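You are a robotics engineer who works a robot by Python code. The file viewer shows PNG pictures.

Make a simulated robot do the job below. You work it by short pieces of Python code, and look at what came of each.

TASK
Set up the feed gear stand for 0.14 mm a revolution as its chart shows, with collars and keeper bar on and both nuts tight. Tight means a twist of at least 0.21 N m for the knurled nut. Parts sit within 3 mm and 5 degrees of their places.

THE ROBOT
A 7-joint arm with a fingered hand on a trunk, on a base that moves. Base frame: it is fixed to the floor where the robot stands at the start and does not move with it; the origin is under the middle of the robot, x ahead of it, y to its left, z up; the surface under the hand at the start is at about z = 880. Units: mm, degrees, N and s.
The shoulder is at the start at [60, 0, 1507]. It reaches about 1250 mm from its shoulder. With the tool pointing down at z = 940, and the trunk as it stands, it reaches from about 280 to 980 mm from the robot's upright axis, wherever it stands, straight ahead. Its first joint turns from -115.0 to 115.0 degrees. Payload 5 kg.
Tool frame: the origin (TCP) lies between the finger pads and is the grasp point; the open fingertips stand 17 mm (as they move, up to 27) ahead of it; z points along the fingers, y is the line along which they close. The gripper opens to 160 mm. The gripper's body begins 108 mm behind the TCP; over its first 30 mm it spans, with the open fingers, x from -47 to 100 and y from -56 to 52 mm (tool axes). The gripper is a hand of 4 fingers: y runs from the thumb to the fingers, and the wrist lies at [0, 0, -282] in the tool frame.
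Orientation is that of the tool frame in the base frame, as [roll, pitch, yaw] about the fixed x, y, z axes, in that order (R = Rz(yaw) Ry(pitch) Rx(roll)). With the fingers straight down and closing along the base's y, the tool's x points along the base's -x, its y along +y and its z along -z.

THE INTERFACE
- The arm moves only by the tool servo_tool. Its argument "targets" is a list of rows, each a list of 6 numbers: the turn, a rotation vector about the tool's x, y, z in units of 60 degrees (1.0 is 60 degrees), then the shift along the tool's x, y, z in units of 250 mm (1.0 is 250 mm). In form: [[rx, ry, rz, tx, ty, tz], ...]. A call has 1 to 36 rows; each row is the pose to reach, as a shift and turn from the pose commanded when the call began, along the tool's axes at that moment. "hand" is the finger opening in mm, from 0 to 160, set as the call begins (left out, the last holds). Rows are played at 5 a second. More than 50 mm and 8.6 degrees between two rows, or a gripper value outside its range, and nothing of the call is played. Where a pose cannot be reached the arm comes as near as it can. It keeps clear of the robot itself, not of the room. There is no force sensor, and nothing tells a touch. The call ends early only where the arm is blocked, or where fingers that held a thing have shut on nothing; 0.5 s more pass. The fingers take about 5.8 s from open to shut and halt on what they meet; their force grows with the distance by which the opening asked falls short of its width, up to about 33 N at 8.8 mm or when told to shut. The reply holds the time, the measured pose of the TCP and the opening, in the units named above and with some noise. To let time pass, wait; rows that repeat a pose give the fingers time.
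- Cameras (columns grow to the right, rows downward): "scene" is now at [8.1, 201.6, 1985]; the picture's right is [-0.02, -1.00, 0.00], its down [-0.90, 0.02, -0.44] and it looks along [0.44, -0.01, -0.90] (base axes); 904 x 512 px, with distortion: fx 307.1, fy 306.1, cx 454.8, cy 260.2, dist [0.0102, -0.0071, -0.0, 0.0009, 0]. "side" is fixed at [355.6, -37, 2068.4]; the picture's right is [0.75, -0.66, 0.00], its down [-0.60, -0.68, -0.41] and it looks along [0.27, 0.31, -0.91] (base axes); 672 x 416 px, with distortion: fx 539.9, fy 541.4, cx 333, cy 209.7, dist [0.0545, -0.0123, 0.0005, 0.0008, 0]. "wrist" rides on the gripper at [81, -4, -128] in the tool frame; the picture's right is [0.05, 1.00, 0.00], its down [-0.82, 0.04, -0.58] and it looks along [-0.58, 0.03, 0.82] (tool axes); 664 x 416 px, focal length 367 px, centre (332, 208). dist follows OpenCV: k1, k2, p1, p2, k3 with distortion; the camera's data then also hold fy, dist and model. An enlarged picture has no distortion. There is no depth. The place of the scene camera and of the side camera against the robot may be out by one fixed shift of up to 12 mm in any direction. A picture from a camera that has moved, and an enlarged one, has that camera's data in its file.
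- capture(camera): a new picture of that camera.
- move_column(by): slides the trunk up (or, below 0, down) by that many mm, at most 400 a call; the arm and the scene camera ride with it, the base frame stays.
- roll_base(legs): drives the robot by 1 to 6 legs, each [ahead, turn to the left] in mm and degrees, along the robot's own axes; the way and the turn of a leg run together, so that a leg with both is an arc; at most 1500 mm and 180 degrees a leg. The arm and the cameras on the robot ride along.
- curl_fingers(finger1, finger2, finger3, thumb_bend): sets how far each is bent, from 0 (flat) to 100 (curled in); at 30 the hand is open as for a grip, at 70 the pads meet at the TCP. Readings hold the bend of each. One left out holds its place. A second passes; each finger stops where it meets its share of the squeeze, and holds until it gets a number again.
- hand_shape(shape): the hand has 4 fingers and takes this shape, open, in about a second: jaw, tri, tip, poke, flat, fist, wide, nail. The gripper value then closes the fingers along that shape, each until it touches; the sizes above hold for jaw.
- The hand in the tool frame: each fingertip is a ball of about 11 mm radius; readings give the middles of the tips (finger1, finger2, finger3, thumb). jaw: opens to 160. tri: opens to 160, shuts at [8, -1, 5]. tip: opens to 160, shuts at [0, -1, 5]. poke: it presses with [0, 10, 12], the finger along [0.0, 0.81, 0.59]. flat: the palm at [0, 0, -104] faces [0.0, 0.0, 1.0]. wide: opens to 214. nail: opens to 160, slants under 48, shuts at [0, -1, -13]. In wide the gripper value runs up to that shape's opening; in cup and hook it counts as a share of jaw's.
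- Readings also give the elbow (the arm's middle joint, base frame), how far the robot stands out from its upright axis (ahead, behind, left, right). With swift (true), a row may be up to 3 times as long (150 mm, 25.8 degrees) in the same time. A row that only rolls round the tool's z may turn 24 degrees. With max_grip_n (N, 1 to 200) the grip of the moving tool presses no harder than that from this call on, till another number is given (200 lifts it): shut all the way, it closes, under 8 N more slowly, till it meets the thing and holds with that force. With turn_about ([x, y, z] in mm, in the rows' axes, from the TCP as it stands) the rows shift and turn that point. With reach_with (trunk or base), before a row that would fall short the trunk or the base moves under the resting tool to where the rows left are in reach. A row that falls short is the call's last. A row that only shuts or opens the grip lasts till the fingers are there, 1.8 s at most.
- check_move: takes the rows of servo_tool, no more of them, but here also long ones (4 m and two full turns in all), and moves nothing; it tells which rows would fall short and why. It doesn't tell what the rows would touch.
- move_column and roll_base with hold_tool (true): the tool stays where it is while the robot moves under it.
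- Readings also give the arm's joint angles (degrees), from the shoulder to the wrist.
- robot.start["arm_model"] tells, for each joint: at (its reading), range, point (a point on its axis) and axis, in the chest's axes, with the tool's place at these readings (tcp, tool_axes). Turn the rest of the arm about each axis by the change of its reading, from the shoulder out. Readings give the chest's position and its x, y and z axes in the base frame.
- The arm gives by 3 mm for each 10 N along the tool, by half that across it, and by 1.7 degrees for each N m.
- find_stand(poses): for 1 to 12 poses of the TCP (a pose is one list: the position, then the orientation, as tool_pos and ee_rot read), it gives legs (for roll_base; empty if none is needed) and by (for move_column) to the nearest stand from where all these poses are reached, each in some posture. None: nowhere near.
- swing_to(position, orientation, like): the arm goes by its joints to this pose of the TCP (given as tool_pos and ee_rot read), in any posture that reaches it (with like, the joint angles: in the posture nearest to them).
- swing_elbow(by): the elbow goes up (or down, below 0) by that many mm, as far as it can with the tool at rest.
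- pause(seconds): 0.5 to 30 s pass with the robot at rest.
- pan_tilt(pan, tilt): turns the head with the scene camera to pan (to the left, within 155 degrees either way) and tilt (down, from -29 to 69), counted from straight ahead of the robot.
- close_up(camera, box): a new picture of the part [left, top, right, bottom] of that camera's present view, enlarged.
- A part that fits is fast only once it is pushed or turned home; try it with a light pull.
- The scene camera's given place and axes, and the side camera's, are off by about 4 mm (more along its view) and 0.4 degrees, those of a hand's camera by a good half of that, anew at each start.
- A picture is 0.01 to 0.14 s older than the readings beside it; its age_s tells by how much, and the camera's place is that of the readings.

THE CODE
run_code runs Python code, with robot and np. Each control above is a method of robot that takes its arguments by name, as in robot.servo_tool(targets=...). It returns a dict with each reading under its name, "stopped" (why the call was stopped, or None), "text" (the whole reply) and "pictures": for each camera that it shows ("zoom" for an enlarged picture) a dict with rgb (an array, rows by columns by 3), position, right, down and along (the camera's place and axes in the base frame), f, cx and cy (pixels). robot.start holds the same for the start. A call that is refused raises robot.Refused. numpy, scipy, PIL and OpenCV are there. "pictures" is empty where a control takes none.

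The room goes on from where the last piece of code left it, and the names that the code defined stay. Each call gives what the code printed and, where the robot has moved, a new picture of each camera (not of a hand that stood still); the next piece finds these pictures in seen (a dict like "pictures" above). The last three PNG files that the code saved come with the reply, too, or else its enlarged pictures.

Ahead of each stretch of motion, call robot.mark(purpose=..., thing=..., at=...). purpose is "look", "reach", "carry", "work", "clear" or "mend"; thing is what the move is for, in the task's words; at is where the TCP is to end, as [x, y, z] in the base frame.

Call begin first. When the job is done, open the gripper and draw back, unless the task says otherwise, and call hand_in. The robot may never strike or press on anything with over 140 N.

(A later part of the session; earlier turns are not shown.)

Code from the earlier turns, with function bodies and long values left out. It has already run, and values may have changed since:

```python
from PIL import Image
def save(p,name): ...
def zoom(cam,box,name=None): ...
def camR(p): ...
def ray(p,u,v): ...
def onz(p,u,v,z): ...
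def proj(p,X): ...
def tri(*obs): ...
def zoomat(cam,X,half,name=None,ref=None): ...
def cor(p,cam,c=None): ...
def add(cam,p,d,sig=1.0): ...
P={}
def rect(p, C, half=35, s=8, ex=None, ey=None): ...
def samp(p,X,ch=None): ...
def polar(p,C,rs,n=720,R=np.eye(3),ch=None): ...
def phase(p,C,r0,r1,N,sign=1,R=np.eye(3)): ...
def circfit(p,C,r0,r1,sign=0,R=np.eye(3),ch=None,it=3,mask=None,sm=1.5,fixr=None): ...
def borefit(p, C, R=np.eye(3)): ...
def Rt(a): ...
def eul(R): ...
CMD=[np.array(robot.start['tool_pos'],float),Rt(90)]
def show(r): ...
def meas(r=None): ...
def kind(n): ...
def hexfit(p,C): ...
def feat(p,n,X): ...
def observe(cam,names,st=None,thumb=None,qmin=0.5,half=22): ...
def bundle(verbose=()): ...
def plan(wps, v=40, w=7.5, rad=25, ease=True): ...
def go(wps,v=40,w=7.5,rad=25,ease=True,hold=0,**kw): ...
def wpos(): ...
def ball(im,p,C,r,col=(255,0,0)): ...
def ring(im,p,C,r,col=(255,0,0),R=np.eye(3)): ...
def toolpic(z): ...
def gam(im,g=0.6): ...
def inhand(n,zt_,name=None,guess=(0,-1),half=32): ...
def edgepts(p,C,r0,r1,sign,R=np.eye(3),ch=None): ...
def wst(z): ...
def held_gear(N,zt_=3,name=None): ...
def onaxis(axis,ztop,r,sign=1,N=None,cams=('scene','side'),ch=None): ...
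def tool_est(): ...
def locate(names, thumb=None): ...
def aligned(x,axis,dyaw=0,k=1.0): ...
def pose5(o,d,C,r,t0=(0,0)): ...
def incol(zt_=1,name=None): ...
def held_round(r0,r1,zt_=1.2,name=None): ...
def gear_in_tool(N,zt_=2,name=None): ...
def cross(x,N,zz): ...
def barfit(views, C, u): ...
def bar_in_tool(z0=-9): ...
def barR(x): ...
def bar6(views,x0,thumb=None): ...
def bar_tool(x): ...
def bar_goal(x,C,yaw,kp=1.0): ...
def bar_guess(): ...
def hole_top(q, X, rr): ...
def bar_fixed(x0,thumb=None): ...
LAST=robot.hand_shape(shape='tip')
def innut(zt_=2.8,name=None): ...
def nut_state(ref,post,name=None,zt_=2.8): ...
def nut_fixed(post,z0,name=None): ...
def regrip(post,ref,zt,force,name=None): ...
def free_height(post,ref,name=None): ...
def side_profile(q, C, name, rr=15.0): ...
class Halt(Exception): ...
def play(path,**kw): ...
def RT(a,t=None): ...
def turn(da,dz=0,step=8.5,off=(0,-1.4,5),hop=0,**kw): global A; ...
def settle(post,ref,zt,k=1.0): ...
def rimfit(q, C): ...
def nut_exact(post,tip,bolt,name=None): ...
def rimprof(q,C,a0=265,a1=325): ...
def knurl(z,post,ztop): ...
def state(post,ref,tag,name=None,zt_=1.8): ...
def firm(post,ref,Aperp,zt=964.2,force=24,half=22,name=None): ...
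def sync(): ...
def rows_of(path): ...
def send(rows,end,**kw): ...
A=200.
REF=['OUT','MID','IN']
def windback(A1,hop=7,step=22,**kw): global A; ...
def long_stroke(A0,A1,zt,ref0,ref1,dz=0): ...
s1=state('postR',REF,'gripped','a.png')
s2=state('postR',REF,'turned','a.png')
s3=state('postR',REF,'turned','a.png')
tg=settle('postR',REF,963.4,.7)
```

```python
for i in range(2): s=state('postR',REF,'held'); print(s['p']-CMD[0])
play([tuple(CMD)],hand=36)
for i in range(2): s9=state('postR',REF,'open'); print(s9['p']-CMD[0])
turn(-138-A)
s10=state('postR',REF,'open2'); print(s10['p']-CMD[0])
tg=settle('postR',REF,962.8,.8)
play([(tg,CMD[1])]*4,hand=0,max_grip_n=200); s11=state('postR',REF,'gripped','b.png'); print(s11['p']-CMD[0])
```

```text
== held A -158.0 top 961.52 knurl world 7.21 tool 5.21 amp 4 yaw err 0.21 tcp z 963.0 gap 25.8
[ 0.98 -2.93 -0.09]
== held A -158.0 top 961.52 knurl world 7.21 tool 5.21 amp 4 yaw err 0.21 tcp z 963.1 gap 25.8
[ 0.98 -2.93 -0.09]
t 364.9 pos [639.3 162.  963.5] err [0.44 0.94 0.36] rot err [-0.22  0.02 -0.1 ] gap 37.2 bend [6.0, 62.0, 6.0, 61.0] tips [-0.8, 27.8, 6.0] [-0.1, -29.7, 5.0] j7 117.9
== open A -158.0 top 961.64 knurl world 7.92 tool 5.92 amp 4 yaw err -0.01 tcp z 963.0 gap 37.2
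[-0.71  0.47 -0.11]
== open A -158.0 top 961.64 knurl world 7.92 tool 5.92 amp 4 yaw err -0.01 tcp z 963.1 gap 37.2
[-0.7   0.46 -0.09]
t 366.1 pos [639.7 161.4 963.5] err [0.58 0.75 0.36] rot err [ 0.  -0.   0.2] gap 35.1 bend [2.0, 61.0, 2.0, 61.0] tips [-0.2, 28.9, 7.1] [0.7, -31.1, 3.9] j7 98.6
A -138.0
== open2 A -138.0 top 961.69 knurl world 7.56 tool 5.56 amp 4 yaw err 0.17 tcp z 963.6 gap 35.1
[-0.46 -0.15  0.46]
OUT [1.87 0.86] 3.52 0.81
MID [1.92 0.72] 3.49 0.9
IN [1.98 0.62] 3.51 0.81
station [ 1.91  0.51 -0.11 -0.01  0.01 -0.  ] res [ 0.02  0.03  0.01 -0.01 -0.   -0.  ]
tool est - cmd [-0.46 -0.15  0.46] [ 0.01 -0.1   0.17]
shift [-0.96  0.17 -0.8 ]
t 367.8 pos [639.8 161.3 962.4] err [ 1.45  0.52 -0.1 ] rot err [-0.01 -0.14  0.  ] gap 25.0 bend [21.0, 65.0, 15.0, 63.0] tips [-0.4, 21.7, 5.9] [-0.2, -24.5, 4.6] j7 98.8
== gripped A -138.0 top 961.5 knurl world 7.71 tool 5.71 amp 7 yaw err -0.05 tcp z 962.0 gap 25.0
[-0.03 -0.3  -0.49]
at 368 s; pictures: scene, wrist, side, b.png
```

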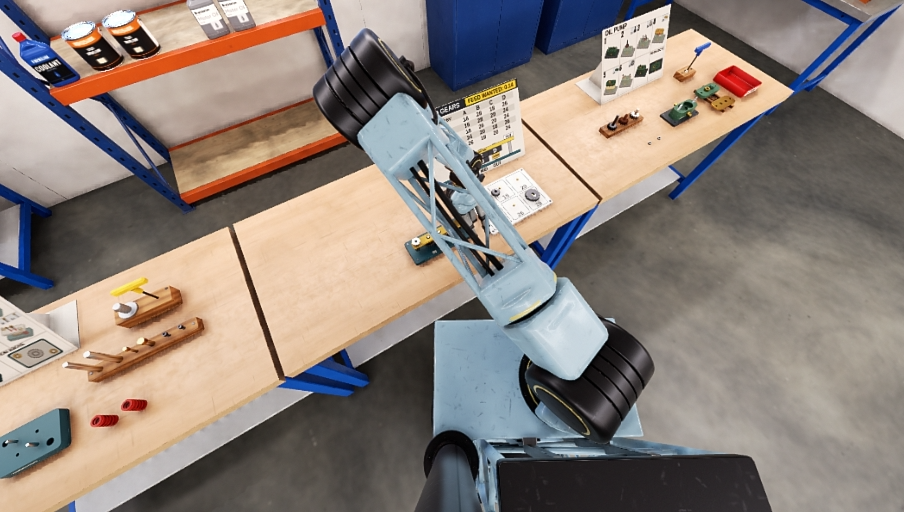

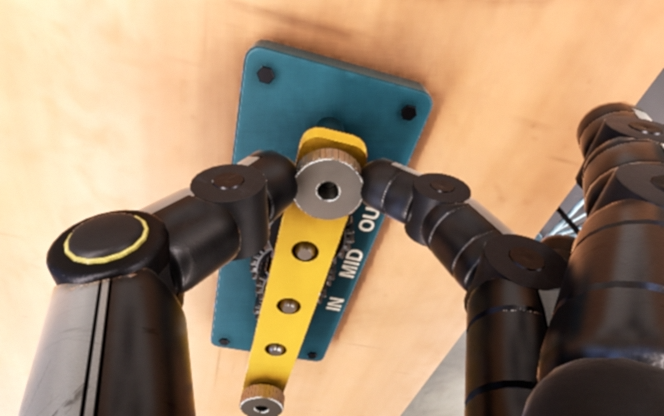

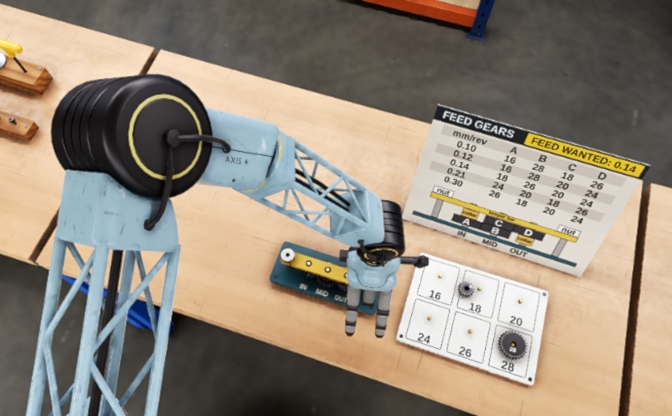

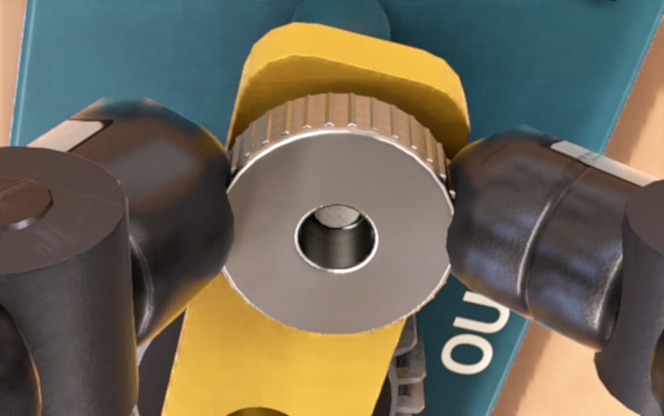

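```python
turn(-6,step=3); s12=state('postR',REF,'turned','b.png'); print(s12['p']-CMD[0])
turn(-6,step=3); s13=state('postR',REF,'turned','a.png'); print(s13['p']-CMD[0])
```

```text
t 368.7 pos [639.5 161.6 962.6] err [1.24 0.7  0.1 ] rot err [-0.14  0.02  0.4 ] gap 24.9 bend [27.0, 65.0, 15.0, 63.0] tips [-0.4, 21.7, 5.9] [-0.2, -24.5, 4.6] j7 104.3
A -144.0
== turned A -144.0 top 961.62 knurl world 7.23 tool 1.23 amp 6 yaw err 0.28 tcp z 962.3 gap 24.9
[-0.65 -0.39 -0.24]
t 369.7 pos [639.6 161.5 962.6] err [1.42 0.48 0.1 ] rot err [-0.19  0.12  0.9 ] gap 24.9 bend [27.0, 65.0, 15.0, 63.0] tips [-0.4, 21.7, 5.9] [-0.2, -24.5, 4.6] j7 109.8
A -150.0
== turned A -150.0 top 961.4 knurl world 6.5 tool 6.5 amp 6 yaw err 0.62 tcp z 962.5 gap 24.9
[-0.21 -0.51  0.  ]
at 370 s; pictures: scene, wrist, side, b.png, a.png
```

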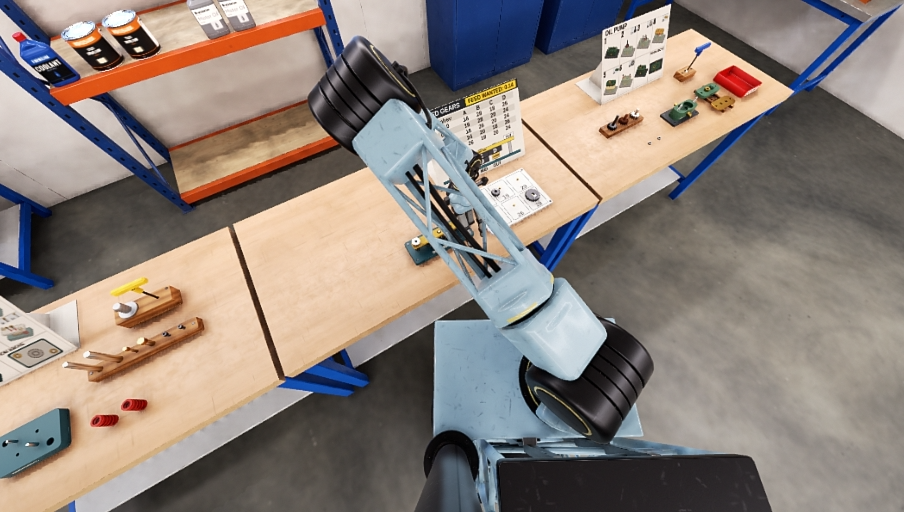

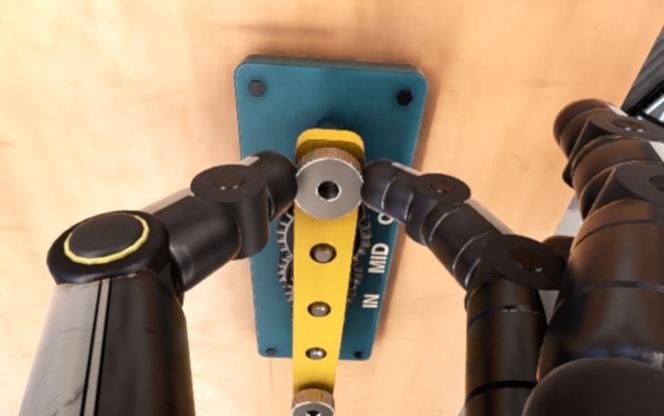

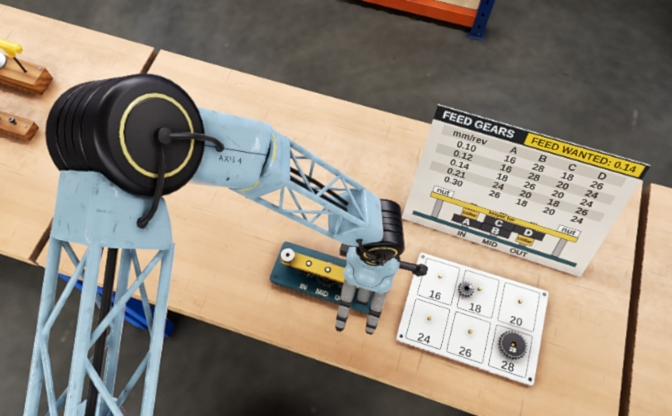

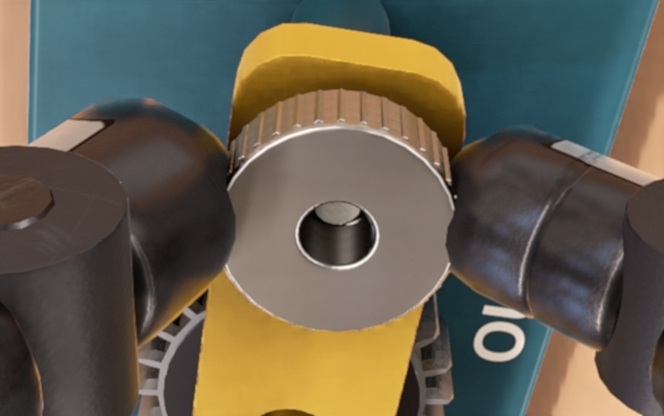

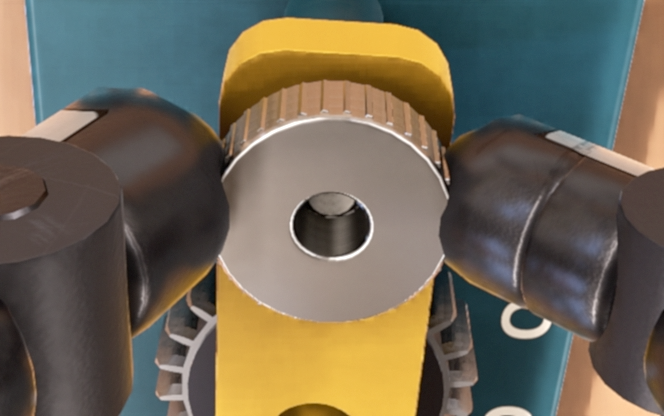

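```python
end=[590,-70,1140]
robot.mark(purpose='clear',thing='second knurled nut',at=end)
play([tuple(CMD)],hand=42); s14=state('postR',REF,'open','c.png')
assert LAST['finger_gap']>36
p0=CMD[0].copy()
go([(p0+[0,0,85],Rt(A)),(end,Rt(-105))],v=42,w=7.5,rad=40); A=-105
z1=zoomat('side',P['MID']-[0,0,15],130,'a.png'); z2=zoomat('scene',P['MID']-[0,0,15],140,'b.png')
nut_fixed('postR',962); nut_fixed('postL',962)
```

```text
t 371.3 pos [638.8 160.8 962.6] err [ 0.62 -0.22  0.1 ] rot err [-0.22 -0.01 -0.  ] gap 42.6 bend [3.0, 60.0, 3.0, 59.0] tips [-0.1, 31.2, 6.3] [-0.8, -33.8, 3.7] j7 110.2
== open A -150.0 top 961.67 knurl world 7.19 tool 7.19 amp 4 yaw err 0.06 tcp z 962.4 gap 42.6
t 374.0 pos [ 590.6  -71.6 1139.6] err [ 0.6 -1.6 -0.4] rot err [0.32 0.02 0.1 ] gap 42.6 bend [1.0, 60.0, 2.0, 59.0] tips [-0.1, 31.2, 6.3] [-0.8, -33.8, 3.7] j7 54.9
scene top z 961.96 side [0.   0.03] 14.38 0.71
side top z 962.16 side [-0.17  0.23] 15.28 0.13
scene top z 961.98 side [ 0.01 -0.03] 14.36 0.71
side top z 956.64 side [-0.98  0.5 ] 13.47 0.14
at 374 s; pictures: scene, wrist, side, c.png, a.png, b.png
```

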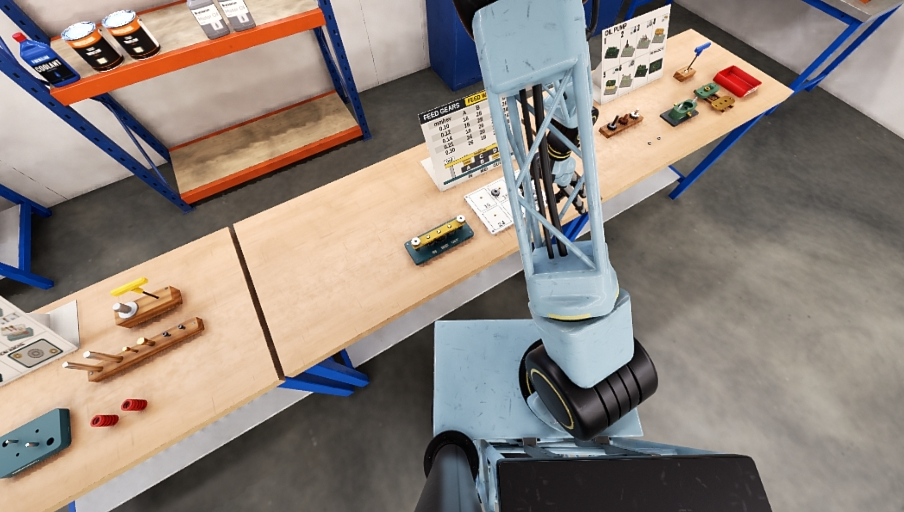

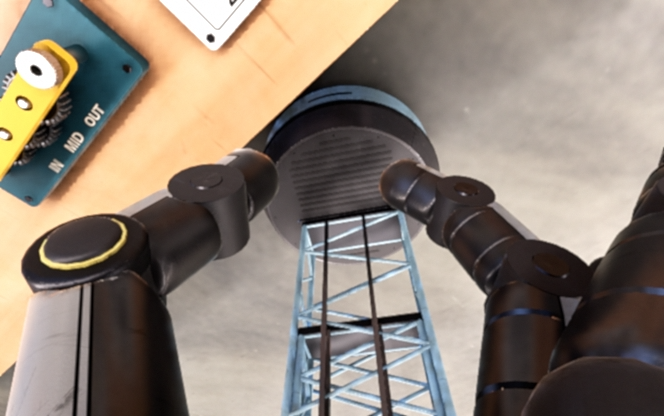

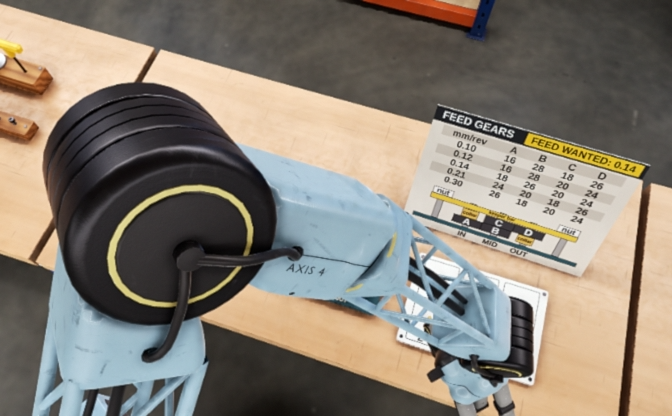

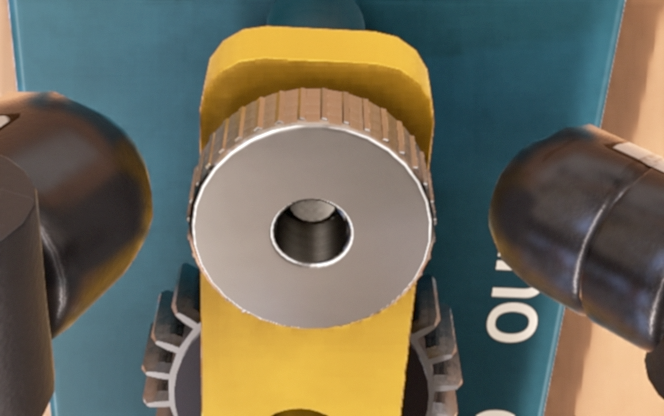

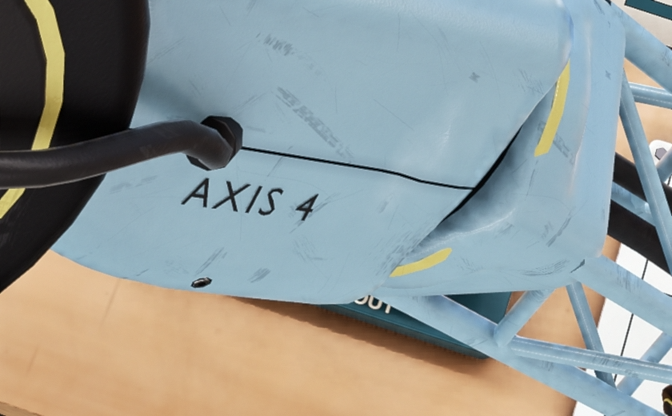

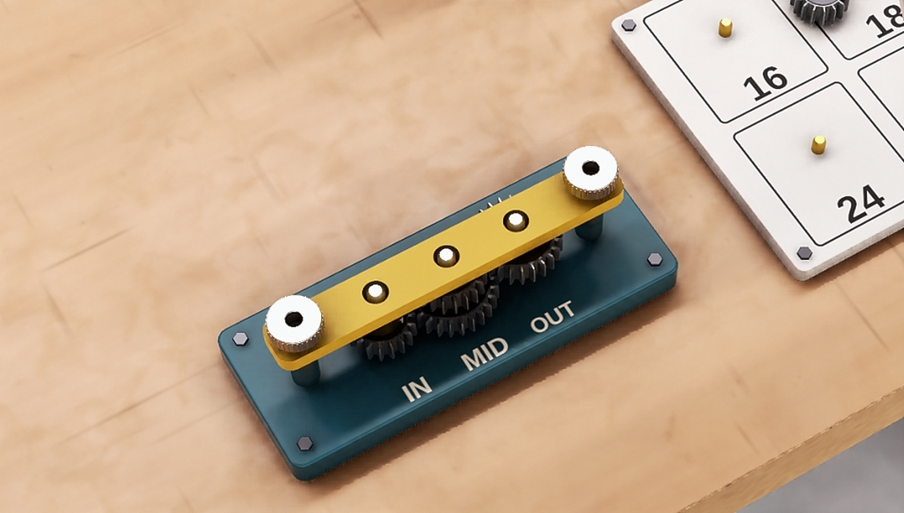

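```python
r=robot.close_up(camera='side',box=[390,95,672,280]); Image.fromarray(r['pictures']['zoom']['rgb']).save('a.png')
z2=zoomat('scene',P['MID']-[0,0,15],80,'b.png')
r=robot.close_up(camera='wrist',box=[0,20,260,185]); Image.fromarray(r['pictures']['zoom']['rgb']).save('c.png')
```

```text
at 374 s; pictures: a.png, b.png, c.png
```

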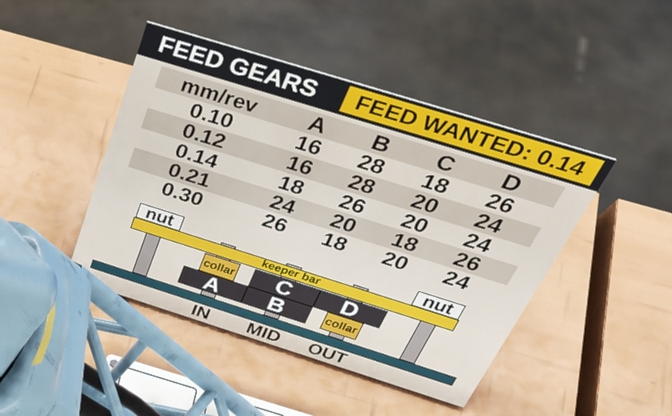

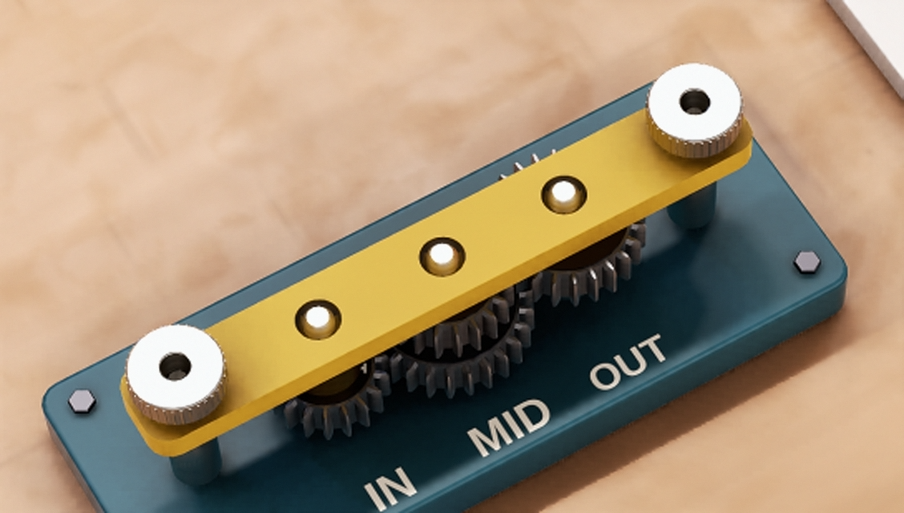

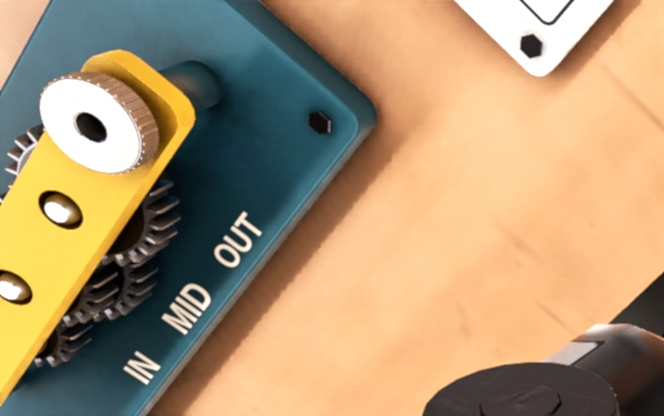

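Request:
hand_in()

```text
Handed in.
```

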